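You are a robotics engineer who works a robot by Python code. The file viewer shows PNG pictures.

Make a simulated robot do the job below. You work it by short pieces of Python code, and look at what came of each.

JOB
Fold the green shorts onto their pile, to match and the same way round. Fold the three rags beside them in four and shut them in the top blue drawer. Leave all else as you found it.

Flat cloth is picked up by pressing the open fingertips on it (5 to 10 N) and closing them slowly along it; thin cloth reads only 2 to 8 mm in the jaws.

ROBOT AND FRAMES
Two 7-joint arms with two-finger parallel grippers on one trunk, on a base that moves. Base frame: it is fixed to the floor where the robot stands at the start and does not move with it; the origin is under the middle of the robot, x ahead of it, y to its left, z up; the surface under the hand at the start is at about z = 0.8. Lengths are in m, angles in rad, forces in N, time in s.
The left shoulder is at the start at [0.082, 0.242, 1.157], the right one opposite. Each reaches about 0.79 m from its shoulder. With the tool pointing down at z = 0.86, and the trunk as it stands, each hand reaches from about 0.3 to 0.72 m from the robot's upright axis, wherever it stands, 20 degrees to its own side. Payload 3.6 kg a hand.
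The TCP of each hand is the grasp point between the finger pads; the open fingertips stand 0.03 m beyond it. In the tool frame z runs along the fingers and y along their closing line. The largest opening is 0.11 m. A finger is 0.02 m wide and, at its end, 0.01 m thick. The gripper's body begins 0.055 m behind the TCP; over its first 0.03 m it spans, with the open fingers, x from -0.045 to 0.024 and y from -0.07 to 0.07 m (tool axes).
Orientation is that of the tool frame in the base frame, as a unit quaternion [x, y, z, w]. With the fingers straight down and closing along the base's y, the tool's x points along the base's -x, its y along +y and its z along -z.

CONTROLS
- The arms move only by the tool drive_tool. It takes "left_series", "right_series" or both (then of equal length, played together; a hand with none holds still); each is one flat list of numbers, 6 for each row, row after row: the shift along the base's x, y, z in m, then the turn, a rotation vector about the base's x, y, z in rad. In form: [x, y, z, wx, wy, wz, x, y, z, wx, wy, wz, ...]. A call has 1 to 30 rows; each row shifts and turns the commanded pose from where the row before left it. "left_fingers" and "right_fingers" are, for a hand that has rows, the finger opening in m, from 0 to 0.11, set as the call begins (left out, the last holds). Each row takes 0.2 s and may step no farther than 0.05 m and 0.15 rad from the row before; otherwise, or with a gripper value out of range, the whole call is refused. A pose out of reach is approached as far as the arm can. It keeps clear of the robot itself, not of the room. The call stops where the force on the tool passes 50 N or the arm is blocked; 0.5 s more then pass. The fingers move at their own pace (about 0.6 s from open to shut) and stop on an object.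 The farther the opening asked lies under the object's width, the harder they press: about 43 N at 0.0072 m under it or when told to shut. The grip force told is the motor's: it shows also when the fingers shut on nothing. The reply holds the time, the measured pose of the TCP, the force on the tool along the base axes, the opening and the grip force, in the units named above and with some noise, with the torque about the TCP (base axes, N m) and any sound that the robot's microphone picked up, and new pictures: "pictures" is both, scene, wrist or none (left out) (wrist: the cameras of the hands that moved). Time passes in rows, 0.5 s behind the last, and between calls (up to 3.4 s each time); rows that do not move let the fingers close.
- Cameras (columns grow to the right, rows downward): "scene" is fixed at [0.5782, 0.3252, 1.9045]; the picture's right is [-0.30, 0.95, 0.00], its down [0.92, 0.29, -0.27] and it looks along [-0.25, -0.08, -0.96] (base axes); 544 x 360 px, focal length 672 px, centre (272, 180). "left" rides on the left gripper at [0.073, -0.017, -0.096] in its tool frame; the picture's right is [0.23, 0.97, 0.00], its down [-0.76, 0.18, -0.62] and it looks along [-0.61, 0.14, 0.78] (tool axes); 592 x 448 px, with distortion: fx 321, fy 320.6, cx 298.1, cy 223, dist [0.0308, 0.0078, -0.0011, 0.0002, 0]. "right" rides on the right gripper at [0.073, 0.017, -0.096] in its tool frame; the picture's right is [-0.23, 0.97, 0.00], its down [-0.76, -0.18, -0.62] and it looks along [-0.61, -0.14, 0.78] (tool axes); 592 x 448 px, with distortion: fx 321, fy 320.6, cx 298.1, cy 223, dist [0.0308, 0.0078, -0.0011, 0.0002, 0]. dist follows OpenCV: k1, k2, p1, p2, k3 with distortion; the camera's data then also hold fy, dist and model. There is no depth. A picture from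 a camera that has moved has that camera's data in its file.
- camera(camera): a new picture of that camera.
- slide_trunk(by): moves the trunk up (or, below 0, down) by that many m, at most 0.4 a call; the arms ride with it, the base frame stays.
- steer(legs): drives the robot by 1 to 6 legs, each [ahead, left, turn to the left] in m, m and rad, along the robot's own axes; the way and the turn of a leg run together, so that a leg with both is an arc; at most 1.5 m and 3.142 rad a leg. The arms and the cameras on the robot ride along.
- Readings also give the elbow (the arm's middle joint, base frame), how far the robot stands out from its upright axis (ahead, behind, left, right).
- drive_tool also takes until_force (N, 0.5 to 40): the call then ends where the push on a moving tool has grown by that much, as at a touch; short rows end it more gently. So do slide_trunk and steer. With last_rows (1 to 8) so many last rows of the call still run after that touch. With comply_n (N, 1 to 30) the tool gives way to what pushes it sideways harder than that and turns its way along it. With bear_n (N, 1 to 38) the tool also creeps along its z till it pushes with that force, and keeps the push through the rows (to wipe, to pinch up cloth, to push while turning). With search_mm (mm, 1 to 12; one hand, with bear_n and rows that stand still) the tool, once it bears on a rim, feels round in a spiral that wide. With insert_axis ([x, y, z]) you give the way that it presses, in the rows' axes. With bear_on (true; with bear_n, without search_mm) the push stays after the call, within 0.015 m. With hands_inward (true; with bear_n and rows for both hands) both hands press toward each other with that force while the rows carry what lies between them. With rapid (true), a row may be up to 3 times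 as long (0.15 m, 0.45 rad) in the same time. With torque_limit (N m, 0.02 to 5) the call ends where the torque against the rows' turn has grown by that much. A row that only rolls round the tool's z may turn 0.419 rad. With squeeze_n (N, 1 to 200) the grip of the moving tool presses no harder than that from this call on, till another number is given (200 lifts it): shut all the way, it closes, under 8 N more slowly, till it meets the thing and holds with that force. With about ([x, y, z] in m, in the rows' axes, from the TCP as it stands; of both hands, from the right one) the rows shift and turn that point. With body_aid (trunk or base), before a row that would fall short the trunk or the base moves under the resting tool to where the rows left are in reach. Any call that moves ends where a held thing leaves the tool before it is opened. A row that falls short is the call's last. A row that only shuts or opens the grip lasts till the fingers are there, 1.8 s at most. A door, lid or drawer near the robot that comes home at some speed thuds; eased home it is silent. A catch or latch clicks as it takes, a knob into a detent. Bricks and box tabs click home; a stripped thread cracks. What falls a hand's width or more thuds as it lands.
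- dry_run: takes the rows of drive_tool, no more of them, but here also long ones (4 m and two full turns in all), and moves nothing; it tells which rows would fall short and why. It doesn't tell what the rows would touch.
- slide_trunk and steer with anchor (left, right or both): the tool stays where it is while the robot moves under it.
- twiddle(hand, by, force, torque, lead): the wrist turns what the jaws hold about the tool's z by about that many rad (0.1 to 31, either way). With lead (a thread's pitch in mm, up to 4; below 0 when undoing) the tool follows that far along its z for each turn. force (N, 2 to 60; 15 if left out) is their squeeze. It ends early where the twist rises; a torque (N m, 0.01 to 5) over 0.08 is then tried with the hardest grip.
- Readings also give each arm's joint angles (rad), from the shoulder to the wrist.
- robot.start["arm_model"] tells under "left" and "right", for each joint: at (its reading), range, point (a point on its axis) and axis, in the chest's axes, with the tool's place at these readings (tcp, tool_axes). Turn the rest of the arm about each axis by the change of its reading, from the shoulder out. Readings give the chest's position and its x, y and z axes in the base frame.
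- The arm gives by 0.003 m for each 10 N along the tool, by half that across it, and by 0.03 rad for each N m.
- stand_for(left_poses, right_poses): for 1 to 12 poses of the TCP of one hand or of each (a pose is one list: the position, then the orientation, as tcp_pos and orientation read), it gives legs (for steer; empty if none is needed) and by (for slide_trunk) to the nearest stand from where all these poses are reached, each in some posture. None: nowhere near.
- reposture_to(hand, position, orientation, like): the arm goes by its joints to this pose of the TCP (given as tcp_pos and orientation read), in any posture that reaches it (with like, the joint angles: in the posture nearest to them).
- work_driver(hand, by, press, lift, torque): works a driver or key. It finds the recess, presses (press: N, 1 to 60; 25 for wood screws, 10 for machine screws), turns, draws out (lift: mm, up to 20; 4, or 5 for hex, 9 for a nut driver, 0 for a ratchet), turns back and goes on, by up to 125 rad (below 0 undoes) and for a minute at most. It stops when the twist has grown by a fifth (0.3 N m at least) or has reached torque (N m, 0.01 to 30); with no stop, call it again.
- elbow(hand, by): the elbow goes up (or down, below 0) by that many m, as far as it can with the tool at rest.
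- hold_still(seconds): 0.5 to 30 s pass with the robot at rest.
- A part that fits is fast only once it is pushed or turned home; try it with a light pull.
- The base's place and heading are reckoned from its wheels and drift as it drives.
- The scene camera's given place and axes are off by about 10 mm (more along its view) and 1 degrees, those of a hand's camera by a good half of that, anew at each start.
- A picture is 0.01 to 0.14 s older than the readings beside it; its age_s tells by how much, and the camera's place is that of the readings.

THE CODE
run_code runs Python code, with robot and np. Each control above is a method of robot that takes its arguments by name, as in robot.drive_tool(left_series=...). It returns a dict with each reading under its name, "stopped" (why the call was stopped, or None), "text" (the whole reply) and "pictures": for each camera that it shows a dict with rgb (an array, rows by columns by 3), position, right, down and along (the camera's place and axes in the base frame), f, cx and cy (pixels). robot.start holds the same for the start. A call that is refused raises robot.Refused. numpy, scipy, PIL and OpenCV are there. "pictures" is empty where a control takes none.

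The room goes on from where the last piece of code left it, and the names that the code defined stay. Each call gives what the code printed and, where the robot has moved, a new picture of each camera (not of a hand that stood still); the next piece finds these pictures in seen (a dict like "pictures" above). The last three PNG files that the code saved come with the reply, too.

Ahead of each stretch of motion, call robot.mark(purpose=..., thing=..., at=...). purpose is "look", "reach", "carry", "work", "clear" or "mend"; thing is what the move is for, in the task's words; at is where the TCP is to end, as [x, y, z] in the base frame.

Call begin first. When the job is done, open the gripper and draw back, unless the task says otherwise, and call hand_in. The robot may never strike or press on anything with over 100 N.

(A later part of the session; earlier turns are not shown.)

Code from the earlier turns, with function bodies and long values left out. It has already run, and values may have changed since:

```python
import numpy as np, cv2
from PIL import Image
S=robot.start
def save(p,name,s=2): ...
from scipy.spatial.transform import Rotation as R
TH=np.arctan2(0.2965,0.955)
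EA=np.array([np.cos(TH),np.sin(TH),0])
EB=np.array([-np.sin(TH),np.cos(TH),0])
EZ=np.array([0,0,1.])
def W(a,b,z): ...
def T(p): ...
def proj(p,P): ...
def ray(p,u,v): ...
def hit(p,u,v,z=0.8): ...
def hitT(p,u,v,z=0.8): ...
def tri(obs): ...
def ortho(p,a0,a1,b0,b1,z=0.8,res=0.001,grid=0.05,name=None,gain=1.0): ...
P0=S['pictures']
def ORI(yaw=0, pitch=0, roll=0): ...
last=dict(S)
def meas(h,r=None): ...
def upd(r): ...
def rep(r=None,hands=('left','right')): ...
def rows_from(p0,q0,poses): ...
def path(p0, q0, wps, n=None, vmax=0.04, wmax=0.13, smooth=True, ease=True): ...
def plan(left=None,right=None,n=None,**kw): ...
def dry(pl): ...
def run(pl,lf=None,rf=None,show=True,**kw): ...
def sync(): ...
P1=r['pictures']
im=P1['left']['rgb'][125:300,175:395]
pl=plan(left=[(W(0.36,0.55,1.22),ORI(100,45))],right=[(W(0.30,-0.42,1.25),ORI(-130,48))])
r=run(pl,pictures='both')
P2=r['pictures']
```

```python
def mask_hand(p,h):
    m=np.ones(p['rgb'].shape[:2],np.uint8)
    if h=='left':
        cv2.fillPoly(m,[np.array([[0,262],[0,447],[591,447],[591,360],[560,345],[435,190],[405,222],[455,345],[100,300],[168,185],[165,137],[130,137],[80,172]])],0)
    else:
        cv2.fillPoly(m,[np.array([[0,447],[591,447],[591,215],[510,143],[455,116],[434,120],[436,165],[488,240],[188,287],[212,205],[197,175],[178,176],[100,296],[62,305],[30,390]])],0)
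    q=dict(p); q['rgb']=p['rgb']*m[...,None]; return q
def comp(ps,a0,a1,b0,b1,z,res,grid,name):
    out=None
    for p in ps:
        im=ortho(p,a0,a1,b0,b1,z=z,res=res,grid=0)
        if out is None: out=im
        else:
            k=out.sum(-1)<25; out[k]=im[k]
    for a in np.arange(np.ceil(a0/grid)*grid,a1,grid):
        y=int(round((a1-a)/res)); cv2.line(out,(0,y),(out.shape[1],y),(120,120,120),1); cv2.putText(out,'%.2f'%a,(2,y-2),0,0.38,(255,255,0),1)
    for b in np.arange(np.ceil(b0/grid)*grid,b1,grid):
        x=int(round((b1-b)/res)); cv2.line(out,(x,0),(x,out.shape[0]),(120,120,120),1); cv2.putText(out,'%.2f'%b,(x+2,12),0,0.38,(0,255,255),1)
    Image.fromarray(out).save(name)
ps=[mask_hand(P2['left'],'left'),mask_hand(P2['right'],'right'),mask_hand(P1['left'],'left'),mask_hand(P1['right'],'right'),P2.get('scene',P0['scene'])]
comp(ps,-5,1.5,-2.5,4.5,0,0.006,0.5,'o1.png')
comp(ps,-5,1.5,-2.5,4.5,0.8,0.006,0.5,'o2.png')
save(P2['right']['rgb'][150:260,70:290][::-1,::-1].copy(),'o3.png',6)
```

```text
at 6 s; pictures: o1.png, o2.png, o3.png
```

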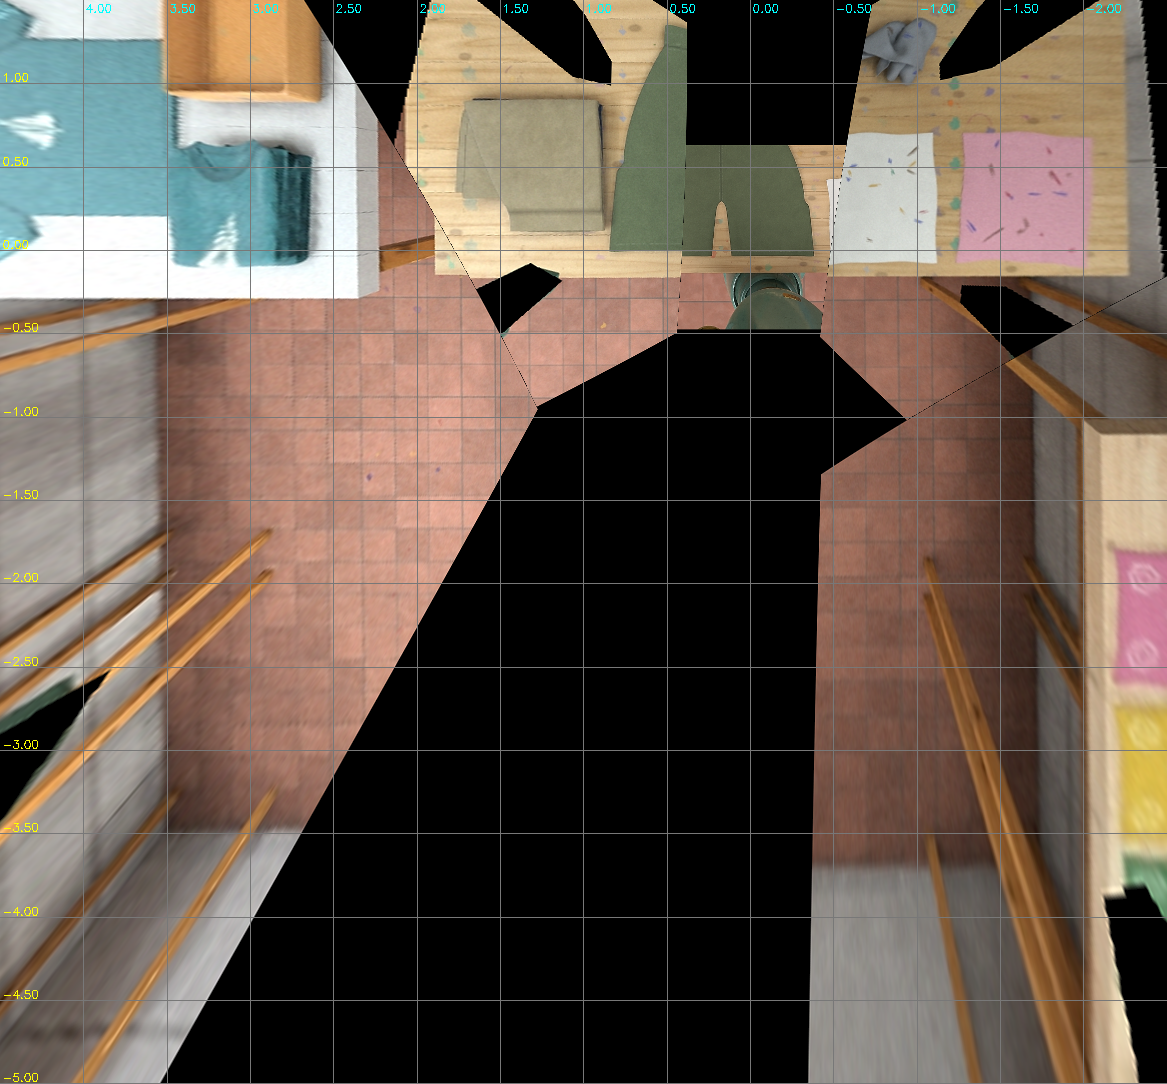

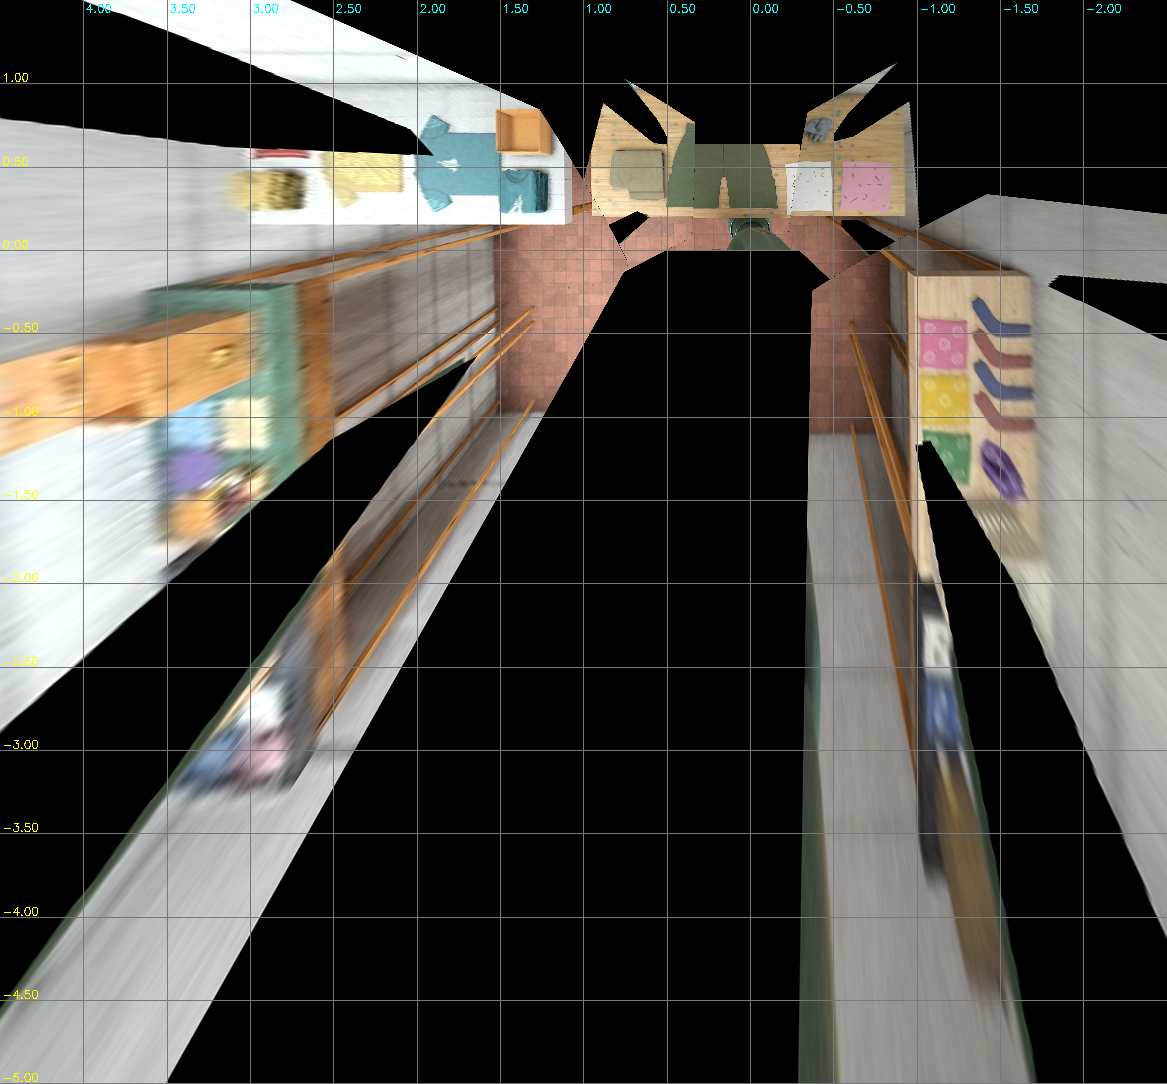

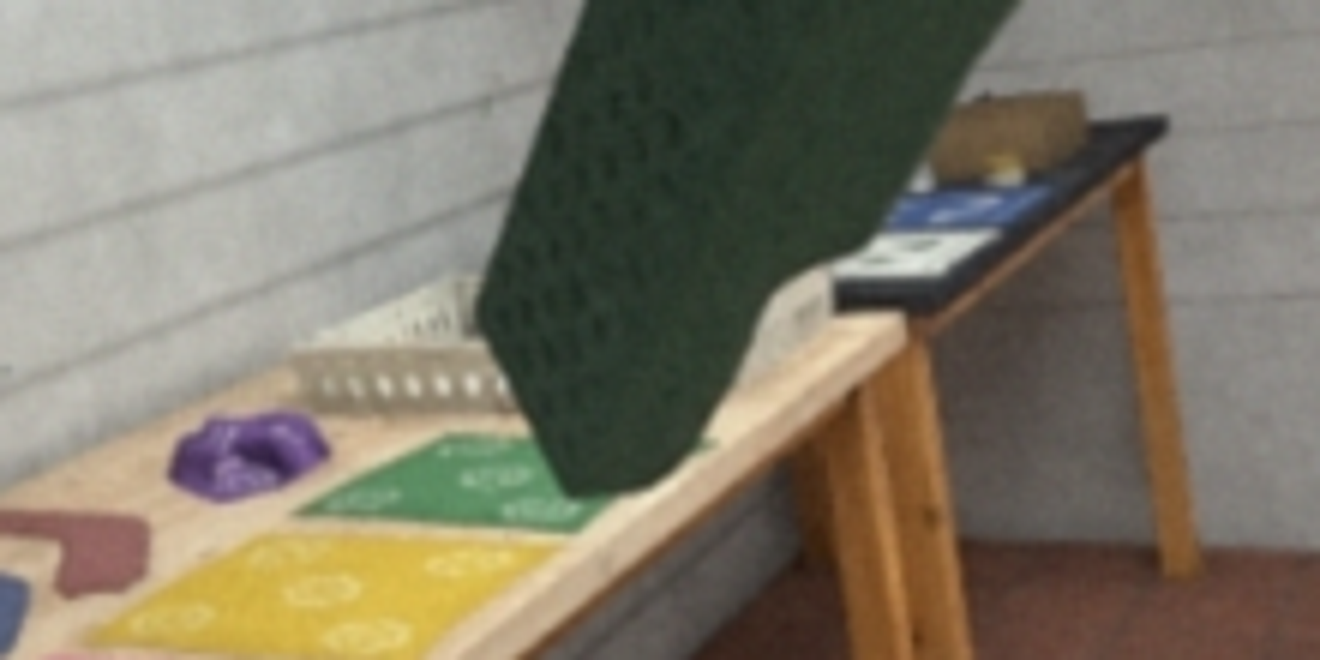

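```python
pl=plan(left=[(W(0.2,0.62,1.22),ORI(135,45))],right=[(W(0.42,-0.08,1.15),ORI(0,5))])
print(len(pl['left'])); r=dry(pl)
```

```text
20
left hand would fall short: row 17, 18, 19 (row 17: joint 2, 7 at its end (1 is at the shoulder); short by 0.01 m and 0.035 rad; another posture of the arm reaches the last pose; with body_aid the robot looks for a place from which the rows are in reach)
at 6 s; pictures: scene
```

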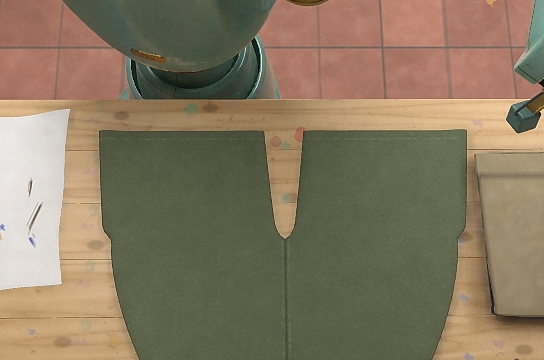

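```python
pl=plan(left=[(W(0.24,0.63,1.2),ORI(128,45))],right=[(W(0.42,-0.06,1.15),ORI(5,0))])
r=dry(pl)
if 'every row' in r['text']:
    robot.mark(purpose="look",thing="the blue drawers and the waist of the green shorts",at=[float(x) for x in W(0.24,0.63,1.2)])
    r=run(pl,pictures='both'); P3=r['pictures']
    save(P3['left']['rgb'][::-1,::-1].copy(),'l1.png',2); ortho(P3['right'],0.3,1.1,-0.6,0.5,name='o1.png')
```

```text
every row is in reach
t 10.4 stopped None base [-0.0015, 0.0007, 0.005] trunk [-0.273, 0.49]
  left T [0.2393 0.6304 1.201 ] ypr [128.4  44.9  -0.3] F [-0.  -0.8  0.5] w 0.11 g 0.0 J [ 0.99  2.56 -0.96  1.87  2.32 -2.31  2.8 ] elb [0.04 0.44 1.34]
  right T [ 0.4205 -0.0587  1.1502] ypr [ 5.1 -0.2  0.2] F [ 0.2 -0.4  0. ] w 0.11 g 0.1 J [ 2.26 -0.   -1.59  1.42 -1.72  2.   -2.76] elb [ 0.28 -0.31  1.31]
at 10 s; pictures: scene, right, left, l1.png, o1.png
```

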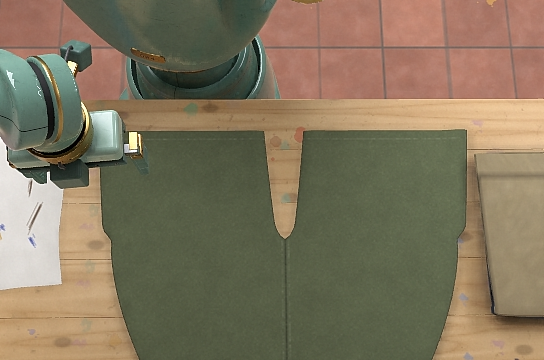

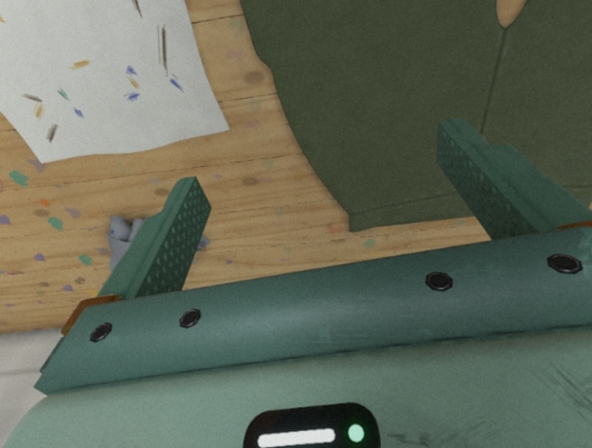

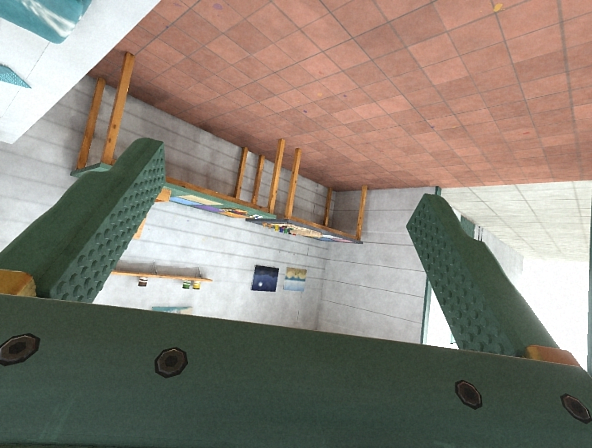

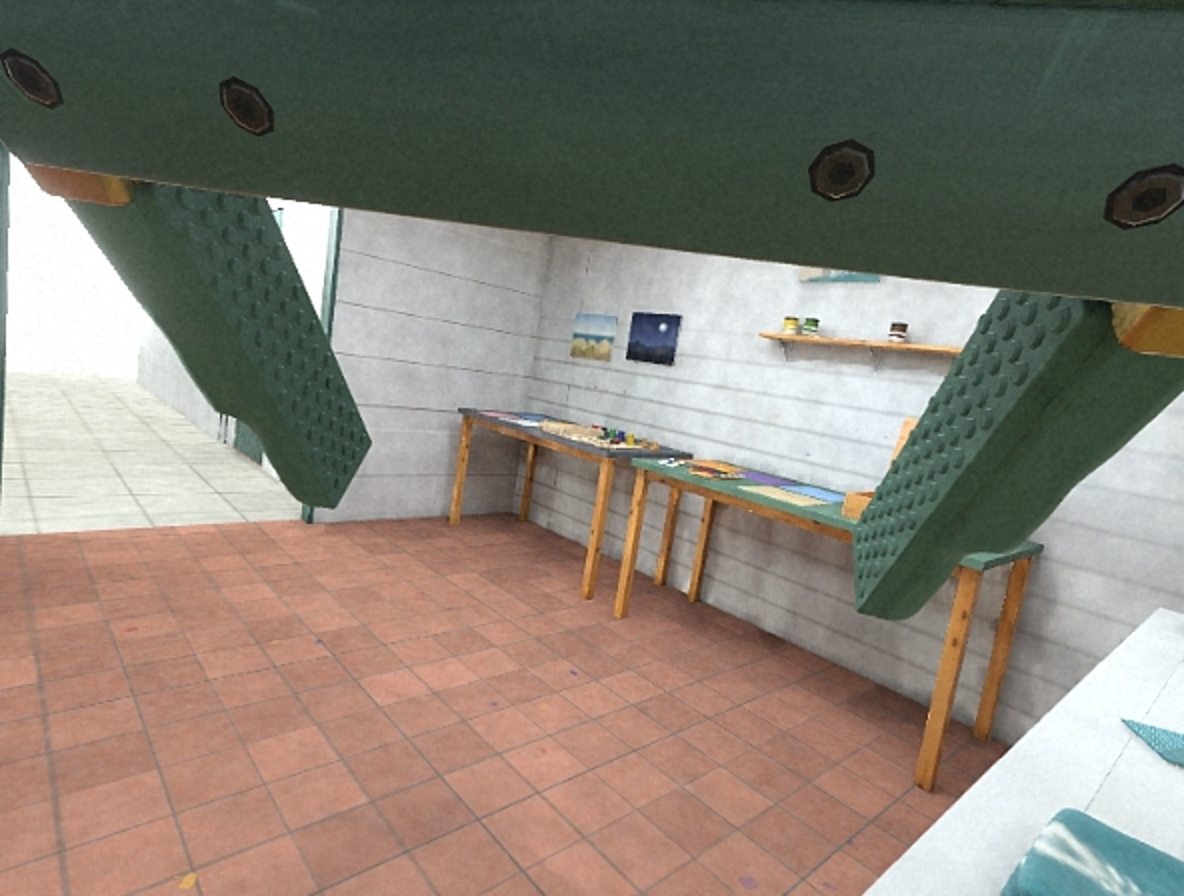

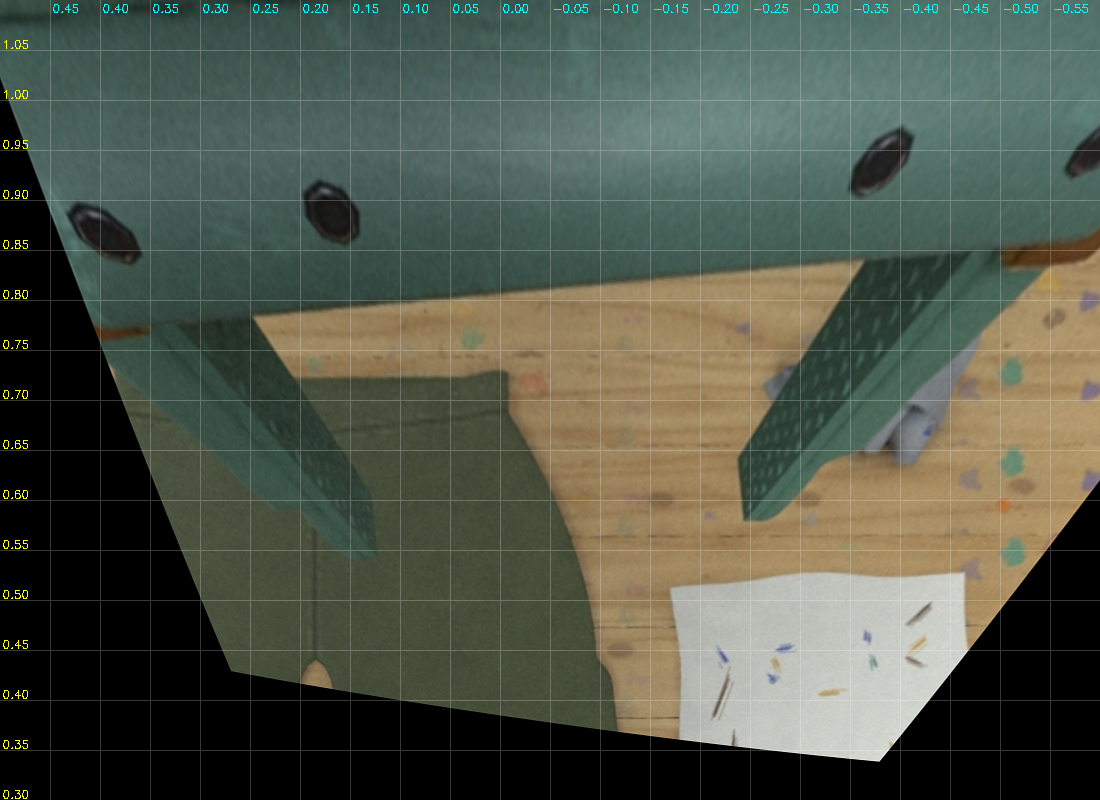

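```python
for tgt in [(W(0.08,0.58,1.0),ORI(-30,15)),(W(0.1,0.6,1.0),ORI(-20,10)),(W(0.12,0.6,1.0),ORI(-10,15))]:
    pl=plan(left=[tgt]); print(len(pl['left'])); r=dry(pl)
```

```text
23
left hand would fall short: row 7, 8, 9, 10, 11, 12, 13, 14, 15, 16, 17, 18, 19, 20, 21, 22, 23 (row 7: joint 2, 6 at its end (1 is at the shoulder); short by 0.004 m and 0.035 rad; another posture of the arm reaches the last pose; with body_aid the robot looks for a place from which the rows are in reach)
22
left hand would fall short: row 8, 9, 10, 11, 12, 13, 14, 15, 16, 17, 18, 19, 20, 21, 22 (row 8: joint 2, 6 at its end (1 is at the shoulder); short by 0.007 m and 0.07 rad; another posture of the arm reaches the last pose; with body_aid the robot looks for a place from which the rows are in reach)
21
left hand would fall short: row 9, 10, 11, 12, 13, 14, 15, 16, 17, 18, 19, 20, 21 (row 9: joint 2, 6 at its end (1 is at the shoulder); short by 0.014 m and 0.122 rad; another posture of the arm reaches the last pose; with body_aid the robot looks for a place from which the rows are in reach)
at 10 s; pictures: scene
```

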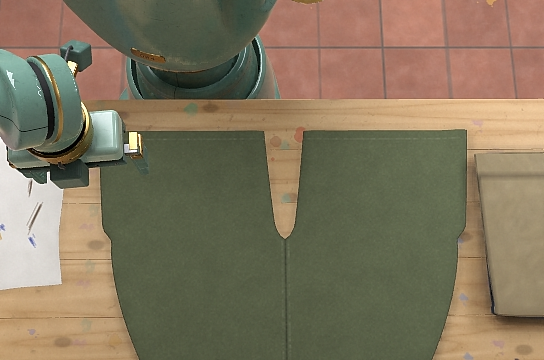

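```python
AM=S['arm_model']
def rotm(ax,a):
    K=np.array([[0,-ax[2],ax[1]],[ax[2],0,-ax[0]],[-ax[1],ax[0],0]]); return np.eye(3)+np.sin(a)*K+(1-np.cos(a))*K@K
ARM={}
for h in AM:
    m=AM[h]; ax=np.array(m['axis']); ax/=np.linalg.norm(ax,axis=1)[:,None]
    ARM[h]=dict(at=np.array(m['at']),rng=np.array(m['range']),pt=np.array(m['point']),ax=ax,tcp=np.array(m['tcp']),R=R.from_matrix(np.array(m['tool_axes']).T).as_matrix())
def fk(h,q,chest):
    m=ARM[h]; Rm=chest[1].copy(); t=chest[0].copy(); pts=[];axs=[]
    for i in range(7):
        pts.append(Rm@m['pt'][i]+t); axs.append(Rm@m['ax'][i])
        Ri=rotm(m['ax'][i],q[i]-m['at'][i]); t=t+Rm@(m['pt'][i]-Ri@m['pt'][i]); Rm=Rm@Ri
    return Rm@m['tcp']+t,Rm@m['R'],np.array(pts),np.array(axs)
def chest_now(r=None):
    r=r or last; return np.array(r['chest position']),np.array(r['chest axes']).T
CH0=chest_now(S)
def chest_at(a,b,head,dz=0):
    Rz=R.from_euler('z',TH+np.radians(head)-0.0).as_matrix()
    return W(a,b,dz)+Rz@(CH0[0]-np.array([-0.0015,0.0007,0])),Rz@CH0[1]
for h in('left','right'):
    p,Rm,pts,_=fk(h,last[h+'_joint angles'],chest_now()); print(p-meas(h)[0],(R.from_matrix(Rm)*meas(h)[1].inv()).magnitude(),np.round(pts,3),last[h+'_elbow'])
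print(last['chest position'],last['chest axes'],last['stands out'])
def ik(h,q,p,Rt,chest,it=30,qref=None,k0=0.1):
    m=ARM[h]; q=np.array(q,float); lo=m['rng'][:,0]+0.03; hi=m['rng'][:,1]-0.03
    for i in range(it):
        pp,Rm,pts,axs=fk(h,q,chest)
        e=np.r_[p-pp,0.3*R.from_matrix(Rt@Rm.T).as_rotvec()]
        J=np.vstack([np.cross(axs,pp-pts).T,0.3*axs.T])
        mid=(lo+hi)/2; u=(q-mid)/((hi-lo)/2)
        g=-k0*u**7 if i<it-6 else np.zeros(7)
        act=np.ones(7)
        for _ in range(3):
            Ja=J*act; Ji=Ja.T@np.linalg.inv(Ja@Ja.T+1e-4*np.eye(6)); dq=Ji@e+(np.eye(7)-Ji@Ja)@(g*act)
            bad=((q<=lo+1e-6)&(dq<0))|((q>=hi-1e-6)&(dq>0))
            if not bad.any(): break
            act[bad]=0
        dq*=min(1,0.3/(np.abs(dq).max()+1e-9)); q=np.clip(q+dq,lo,hi)
    pp,Rm,pts,axs=fk(h,q,chest)
    return q,np.linalg.norm(p-pp),R.from_matrix(Rt@Rm.T).magnitude(),pts
import inspect
try: print(inspect.signature(robot.stand_for))
except Exception as e: print(e)
```

```text
[-6.08406883e-04  4.19338606e-05  1.77936956e-04] 0.00044031397934723787 [[ 0.082  0.174  1.156]
 [ 0.082  0.242  1.156]
 [ 0.025  0.293  1.21 ]
 [-0.088  0.433  1.338]
 [-0.019  0.5    1.349]
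 [ 0.151  0.597  1.336]
 [ 0.119  0.619  1.297]] [-0.088, 0.4329, 1.338]
[-5.73152734e-04  1.59103575e-05  2.96820173e-04] 0.0015266813754187113 [[ 0.082 -0.174  1.156]
 [ 0.082 -0.242  1.156]
 [ 0.163 -0.241  1.202]
 [ 0.354 -0.212  1.309]
 [ 0.392 -0.125  1.329]
 [ 0.419  0.068  1.341]
 [ 0.419  0.068  1.285]] [0.3539, -0.2121, 1.309]
[0.0628, 0.0004, 1.1596] [[0.9849, -0.0001, -0.1733], [0.0, 1.0, -0.0002], [0.1733, 0.0002, 0.9849]] [0.48, 0.27, 0.74, 0.3]
(**given)
at 10 s; pictures: none, as the robot has not moved
```

```python
rng=np.random.default_rng(0)
def sols(h,p,q,chest,n=60):
    out=[]; m=ARM[h]
    for i in range(n):
        q0=m['rng'][:,0]+rng.random(7)*(m['rng'][:,1]-m['rng'][:,0])
        s,e,er,pts=ik(h,q0,p,q.as_matrix(),chest,it=40,k0=0.05)
        if e<0.002 and er<0.02 and all(np.abs(s-o[0]).max()>0.5 for o in out): out.append((s,pts))
    return out
def track(h,q,poses,chest,verbose=False):
    res=[]
    for p,o in poses:
        q,e,er,pts=ik(h,q,p,o.as_matrix(),chest,it=12); res.append((q,e,er,pts))
        if verbose: print(np.round(q,2),round(e,3),round(er,3),np.round(T(pts[3]),2))
    return res
tg=(W(0.06,0.6,0.98),ORI(-25,15))
qn=np.array(last['left_joint angles']); print(qn)
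for s,pts in sorted(sols('left',*tg,chest_now()),key=lambda x:np.abs(x[0]-qn).sum()): print(np.round(s,2),np.round(T(pts[3]),2))
print('waist')
for yaw,pit in((-90,-15),(90,15)):
    print(yaw)
    for s,pts in sols('left',W(0.69,0.01,0.83),ORI(yaw,pit),chest_at(0,0.05,-45)): print(np.round(s,2),np.round(T(pts[3]),2))
```

```text
[ 0.991  2.562 -0.965  1.871  2.318 -2.311  2.796]
[ 0.55  2.48 -2.38  1.72  0.16  1.08  0.19] [0.11 0.44 1.37]
[-1.11  0.18  1.82  1.72  2.48 -2.37 -0.48] [-0.1   0.37  1.08]
[ 1.36  1.36  1.85  1.72 -0.53 -2.52 -2.23] [0.27 0.49 1.13]
[-0.28  1.93 -2.37  1.72  0.7   1.83 -0.61] [0.26 0.49 1.25]
[ 0.52  2.45 -2.4   1.72 -2.34 -1.1  -2.4 ] [0.12 0.44 1.36]
[ 2.71  1.26  0.85  1.72 -1.18 -1.93 -2.57] [0.26 0.49 1.23]
[ 2.66  1.28  0.88  1.72  0.71  1.96 -0.7 ] [0.27 0.49 1.22]
[ 2.04  1.36  1.31  1.72  0.69  2.24 -0.88] [0.28 0.49 1.17]
[ 1.54  1.36  1.71  1.72  0.64  2.44 -1.03] [0.27 0.49 1.15]
[-1.11  0.17  1.82  1.72 -2.42  2.36  0.89] [-0.1   0.37  1.08]
waist
-90
[ 1.72 -0.17  2.04  1.24  0.8   1.26  1.1 ] [ 0.43 -0.08  1.14]
[ 1.18 -0.17  1.12  1.24  1.28  2.01  0.76] [ 0.4  -0.05  1.  ]
[-1.12  2.44  0.43  1.24 -1.41  1.21  2.27] [0.54 0.12 1.2 ]
[-1.12  2.44  0.44  1.24  2.4  -1.21 -0.2 ] [0.54 0.12 1.2 ]
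[ 1.    0.83 -0.75  1.24  1.74 -2.3   0.23] [0.51 0.19 1.02]
[0.89 0.12 0.48 1.24 1.55 2.61 0.66] [0.42 0.04 0.94]
[ 1.8   0.89 -2.18  1.24  2.12 -1.52 -0.01] [0.54 0.17 1.15]
[ 0.83  0.6  -0.26  1.24  2.48  2.65  1.2 ] [0.48 0.15 0.97]
[ 1.03 -0.07  0.83  1.24 -0.11 -2.27 -0.79] [ 0.41 -0.02  0.97]
[ 1.21  0.93 -1.17  1.24 -2.67  2.05  1.94] [0.53 0.19 1.06]
[ 1.37 -0.23  1.44  1.24 -0.94 -1.73 -1.23] [ 0.4  -0.07  1.05]
[ 1.58  0.94 -1.79  1.24 -2.2   1.73  2.16] [0.54 0.19 1.12]
[ 1.7  -0.18  1.99  1.24 -1.59 -1.29 -1.35] [ 0.43 -0.08  1.13]
90
[ 0.85  0.66 -0.36  1.24  1.61 -2.58 -2.87] [0.49 0.16 0.98]
[ 1.05 -0.09  0.86  1.24 -0.15 -2.24  2.32] [ 0.4  -0.02  0.97]
[-1.12  2.44  0.44  1.24 -1.41  1.21 -0.87] [0.54 0.12 1.2 ]
[-1.1   2.48  0.37  1.24  2.45 -1.17  2.9 ] [0.54 0.12 1.2 ]
[ 1.86 -0.08  2.3   1.24  0.55  1.07 -1.87] [ 0.45 -0.06  1.17]
[ 1.7   0.92 -2.01  1.24 -2.04  1.62 -0.93] [0.54 0.18 1.14]
[ 1.33  0.95 -1.38  1.24 -2.5   1.94 -1.11] [0.53 0.19 1.08]
[ 0.84  0.64 -0.32  1.24  2.59  2.61 -1.87] [0.48 0.16 0.97]
[ 1.13 -0.14  1.02  1.24  1.32  2.1  -2.4 ] [ 0.4  -0.04  0.99]
[ 0.91  0.07  0.55  1.24  0.41 -2.54  2.7 ] [0.42 0.03 0.94]
[ 1.89 -0.04  2.38  1.24 -2.12 -1.03  1.89] [ 0.46 -0.05  1.18]
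[ 1.1   0.89 -0.97  1.24  1.8  -2.16 -2.94] [0.52 0.19 1.04]
[ 1.39 -0.23  1.47  1.24 -0.98 -1.7   1.9 ] [ 0.41 -0.08  1.05]
at 10 s; pictures: none, as the robot has not moved
```

```python
def best(h,p,q,chest,n=40,zmin=1.1):
    L=[(s,pts) for s,pts in sols(h,p,q,chest,n) if s[1]<1.57 and pts[3][2]>zmin]
    for s,pts in L: print('  ',np.round(s,2),np.round(T(pts[3]),2))
    return L
print('left ready'); best('left',W(0.5,0.3,1.12),ORI(15,0),chest_now())
print('right ready'); best('right',W(0.42,-0.06,1.15),ORI(5,0),chest_now())
print('right hem +90'); best('right',W(0.32,-0.12,0.83),ORI(90,0),chest_at(0,0.15,-45),zmin=0.95)
print('right hem -90'); best('right',W(0.32,-0.12,0.83),ORI(-90,0),chest_at(0,0.15,-45),zmin=0.95)
sc=P3['scene']
for z in(0.95,1.05,1.15): print(z,hit(sc,185,72,z).round(3),hit(sc,275,5,z).round(3),hit(sc,65,0,z).round(3))
for z in(0.2,0.3,0.4,0.5): print(z,hitT(sc,127,80,z),hitT(sc,267,70,z),hitT(sc,120,98,z),hitT(sc,281,98,z))
```

```text
left ready
   [ 1.84 -0.32  1.16  1.92  0.3   2.54  1.03] [0.42 0.05 1.2 ]
   [ 2.76  1.39 -2.19  1.91 -2.19  2.4  -2.97] [0.29 0.48 1.22]
   [ 2.45  1.41 -1.84  1.91  2.82 -2.52  2.09] [0.3  0.48 1.2 ]
   [ 1.82 -0.31  1.14  1.92 -0.75 -2.59 -0.04] [0.42 0.05 1.19]
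   [ 2.56 -0.33  1.96  1.91  0.4   1.54  1.93] [0.33 0.07 1.37]
right ready
   [ 2.48 -0.03 -1.87  1.42 -1.31  1.72 -2.77] [ 0.24 -0.29  1.36]
   [ 2.26  0.   -1.59  1.42  2.74 -1.99  1.7 ] [ 0.27 -0.31  1.31]
   [ 1.94 -0.06 -1.19  1.42  2.76 -2.57  2.2 ] [ 0.31 -0.3   1.23]
   [ 2.88 -0.29 -2.4   1.42 -2.83 -1.44  0.84] [ 0.18 -0.2   1.41]
   [ 2.19  0.   -1.5   1.42 -1.85  2.09 -2.78] [ 0.28 -0.31  1.29]
right hem +90
   [ 1.03  0.06 -1.2   1.63  1.72 -2.35 -0.16] [ 0.07 -0.25  0.96]
   [ 2.   -0.14 -2.32  1.63  2.12 -0.93 -0.56] [ 0.15 -0.25  1.21]
   [ 1.79  0.01 -2.06  1.63 -1.91  1.27  2.03] [ 0.12 -0.29  1.16]
   [ 1.44  0.11 -1.66  1.63 -2.43  1.77  1.78] [ 0.09 -0.3   1.06]
right hem -90
   [ 1.76  0.02 -2.03  1.63 -1.95  1.31 -1.12] [ 0.12 -0.29  1.15]
   [ 1.27  0.12 -1.48  1.63  1.76 -1.99  2.92] [ 0.08 -0.28  1.02]
0.95 [0.201 0.067 0.95 ] [0.049 0.166 0.95 ] [ 0.14  -0.156  0.95 ]
1.05 [0.24  0.094 1.05 ] [0.104 0.183 1.05 ] [ 0.186 -0.106  1.05 ]
1.15 [0.28  0.121 1.15 ] [0.16  0.199 1.15 ] [ 0.232 -0.055  1.15 ]
0.2 [-0.1079 -0.259   0.2   ] [-0.1378  0.1253  0.2   ] [-0.0548 -0.275   0.2   ] [-0.0548  0.1636  0.2   ]
0.3 [-0.0635 -0.2357  0.3   ] [-0.0916  0.1261  0.3   ] [-0.0136 -0.2507  0.3   ] [-0.0136  0.1622  0.3   ]
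0.4 [-0.0191 -0.2123  0.4   ] [-0.0455  0.1269  0.4   ] [ 0.0277 -0.2264  0.4   ] [0.0277 0.1607 0.4   ]
0.5 [ 0.0252 -0.1889  0.5   ] [0.0007 0.1277 0.5   ] [ 0.069  -0.2021  0.5   ] [0.069  0.1593 0.5   ]
at 10 s; pictures: none, as the robot has not moved
```

```python
def qL(q): return [float(x) for x in q.as_quat()]
def fl(p): return [float(x) for x in p]
tp,tq=W(0.5,0.3,1.08),ORI(0,0)
s,e,er,pts=ik('left',[2.3,0.9,-2.0,1.9,2.5,-1.9,1.5],tp,tq.as_matrix(),chest_now(),it=40,k0=0.05); print(s.round(2),e,er,T(pts[3]).round(2))
robot.mark(purpose="look",thing="the table's front, for the blue drawers",at=fl(tp))
try:
    r=upd(robot.reposture_to(hand='left',position=fl(tp),orientation=qL(tq),like=fl(s))); sync(); rep(); print(r['text'][:300])
except robot.Refused as ex: print('refused',ex)
```

```text
[ 2.41  1.46 -1.9   1.97  2.63 -2.34  1.7 ] 4.710277376051325e-16 2.793855896195576e-16 [0.29 0.48 1.19]
t 13.5 stopped None base [-0.0016, 0.0007, 0.005] trunk [-0.273, 0.49]
  left T [0.5006 0.3002 1.0792] ypr [ 0. -0.  0.] F [-0.3 -0.1 -1.6] w 0.11 g 0.1 J [ 2.22  1.47 -1.71  1.97  2.64 -2.37  1.72] elb [0.29 0.48 1.18]
  right T [ 0.4203 -0.0592  1.1495] ypr [ 5.1 -0.2  0.2] F [ 0.1 -0.4 -1. ] w 0.11 g 0.0 J [ 2.25  0.   -1.58  1.42 -1.73  2.   -2.76] elb [ 0.28 -0.31  1.31]
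t: 13.5
left_tcp_pos: [0.3891, 0.4351, 1.0792]
left_orientation: [-0.15, 0.989, 0.0, 0.0]
left_ft_force: [-0.2, -0.2, -1.6]
left_moment: [0.01, -0.05, 0.0]
left_width: 0.11
left_gripper_force: 0.1
left_joint angles: [2.222, 1.468, -1.709, 1.974, 2.641, -2.368, 1.719]
left_elbow: [0.1379, 0.5489, 1.1
at 14 s; pictures: scene, left
```

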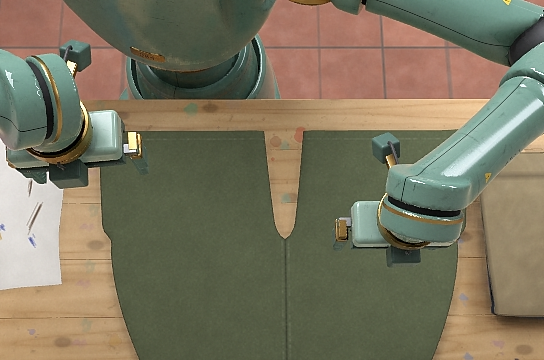

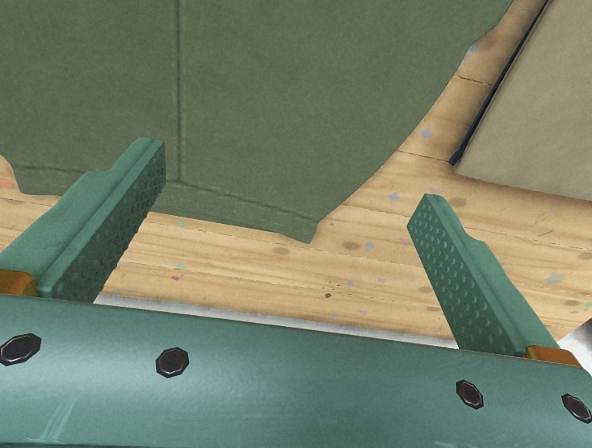

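```python
P4=dict(seen)
def cam(c):
    r=robot.camera(camera=c); return r['pictures'][c]
robot.mark(purpose="look",thing="the table's front, for the blue drawers",at=fl(meas('left')[0]+[-0.5,0,0]))
r=upd(robot.steer(legs=[[-0.5,0,0]])); sync(); rep(); print(r['stands out'])
P5={'scene':r['pictures']['scene'],'left':cam('left'),'right':cam('right')}
save(P5['left']['rgb'][::-1,::-1].copy(),'l1.png',2); save(P5['right']['rgb'][::-1,::-1].copy(),'r1.png',2)
print(P5['scene']['position'])
```

```text
t 16.5 stopped None base [-0.5021, 0.0007, -0.013] trunk [-0.277, 0.486]
  left T [0.0258 0.442  1.0788] ypr [-0.9 -0.1  0. ] F [ 0.2 -0.2 -0.1] w 0.11 g 0.1 J [ 2.21  1.47 -1.71  1.97  2.63 -2.36  1.71] elb [-0.18  0.63  1.18]
  right T [-0.0604  0.0837  1.1497] ypr [ 4.2 -0.2  0.2] F [ 0.  -0.2  0. ] w 0.11 g 0.1 J [ 2.24  0.   -1.58  1.42 -1.73  2.   -2.76] elb [-0.21 -0.16  1.31]
[0.48, 0.27, 0.61, 0.3]
[0.5782 0.3252 1.9045]
at 17 s; pictures: scene, right, left, l1.png, r1.png
```

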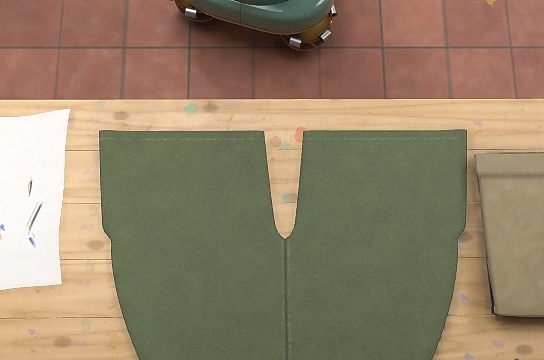

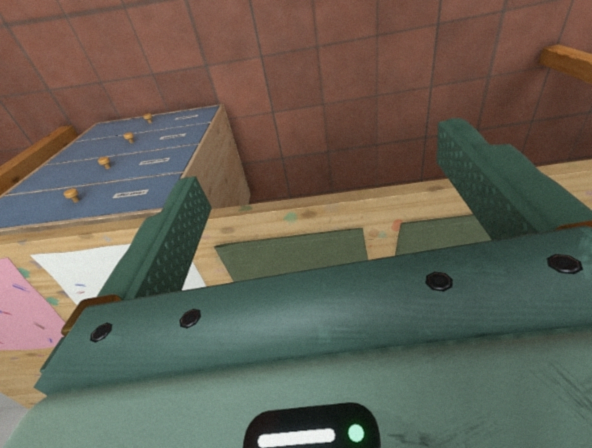

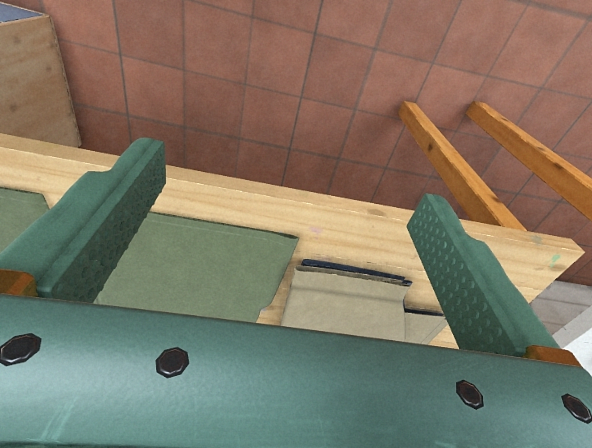

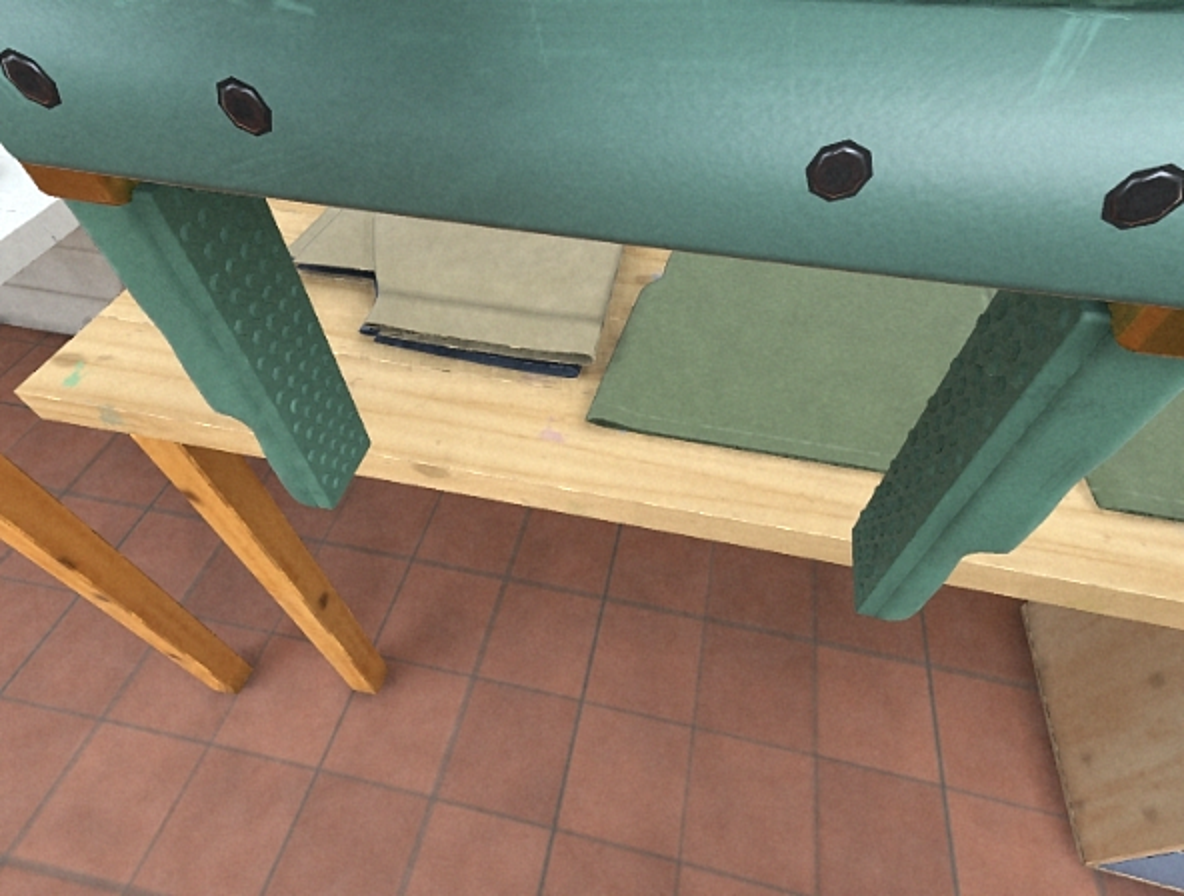

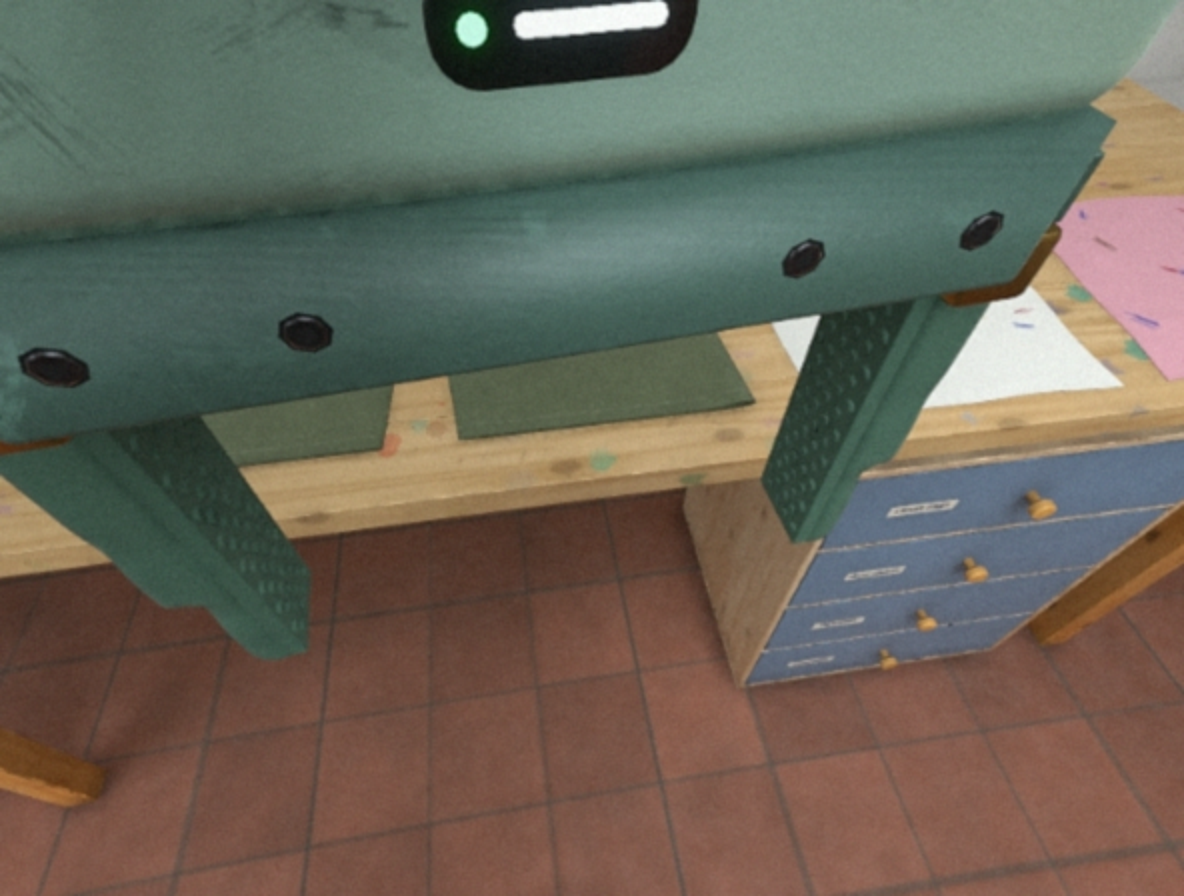

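```python
ortho(P5['right'],-0.2,0.9,-1.1,1.1,z=0.0,res=0.002,grid=0.1,name='o1.png',gain=1.4)
ortho(P5['scene'],-0.6,0.0,-0.4,0.6,z=0.05,res=0.001,grid=0.05,name='o2.png')
def front(p,a,b0,b1,z0,z1,res=0.001,grid=0.05,name=None,gain=1.0):
    Z=np.arange(z1,z0,-res); B=np.arange(b1,b0,-res); BB,ZZ=np.meshgrid(B,Z)
    P=a*EA+BB[...,None]*EB+ZZ[...,None]*EZ
    uv=np.nan_to_num(proj(p,P),nan=-10).astype(np.float32)
    im=np.clip(cv2.remap(p['rgb'],uv[...,0],uv[...,1],cv2.INTER_CUBIC)*gain,0,255).astype(np.uint8).copy(); ov=im.copy()
    for z in np.arange(np.ceil(z0/grid)*grid,z1,grid):
        y=int(round((z1-z)/res)); cv2.line(ov,(0,y),(im.shape[1],y),(255,255,255),1)
    for b in np.arange(np.ceil(b0/grid)*grid,b1,grid):
        x=int(round((b1-b)/res)); cv2.line(ov,(x,0),(x,im.shape[0]),(255,255,255),1)
    im=cv2.addWeighted(ov,0.2,im,0.8,0)
    for z in np.arange(np.ceil(z0/grid)*grid,z1,grid): cv2.putText(im,'%.2f'%z,(2,int((z1-z)/res)-2),0,0.38,(255,255,0),1)
    for b in np.arange(np.ceil(b0/grid)*grid,b1,grid): cv2.putText(im,'%.2f'%b,(int((b1-b)/res)+2,12),0,0.38,(0,255,255),1)
    if name: Image.fromarray(im).save(name)
p=P5['right']
print(hitT(p,219,105,0),hitT(p,95,123,0),hitT(p,68,126,0),hitT(p,541,55,0),hitT(P5['left'],403,102,0))
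front(p,0.21,-1.0,0.0,0,0.85,name='o3.png',gain=1.3)
```

```text
[ 0.2251 -0.2638  0.    ] [ 0.2218 -0.7624  0.    ] [ 0.2185 -0.8713  0.    ] [0.2447 0.8802 0.    ] [0.2464 0.8728 0.    ]
at 17 s; pictures: o1.png, o2.png, o3.png
```

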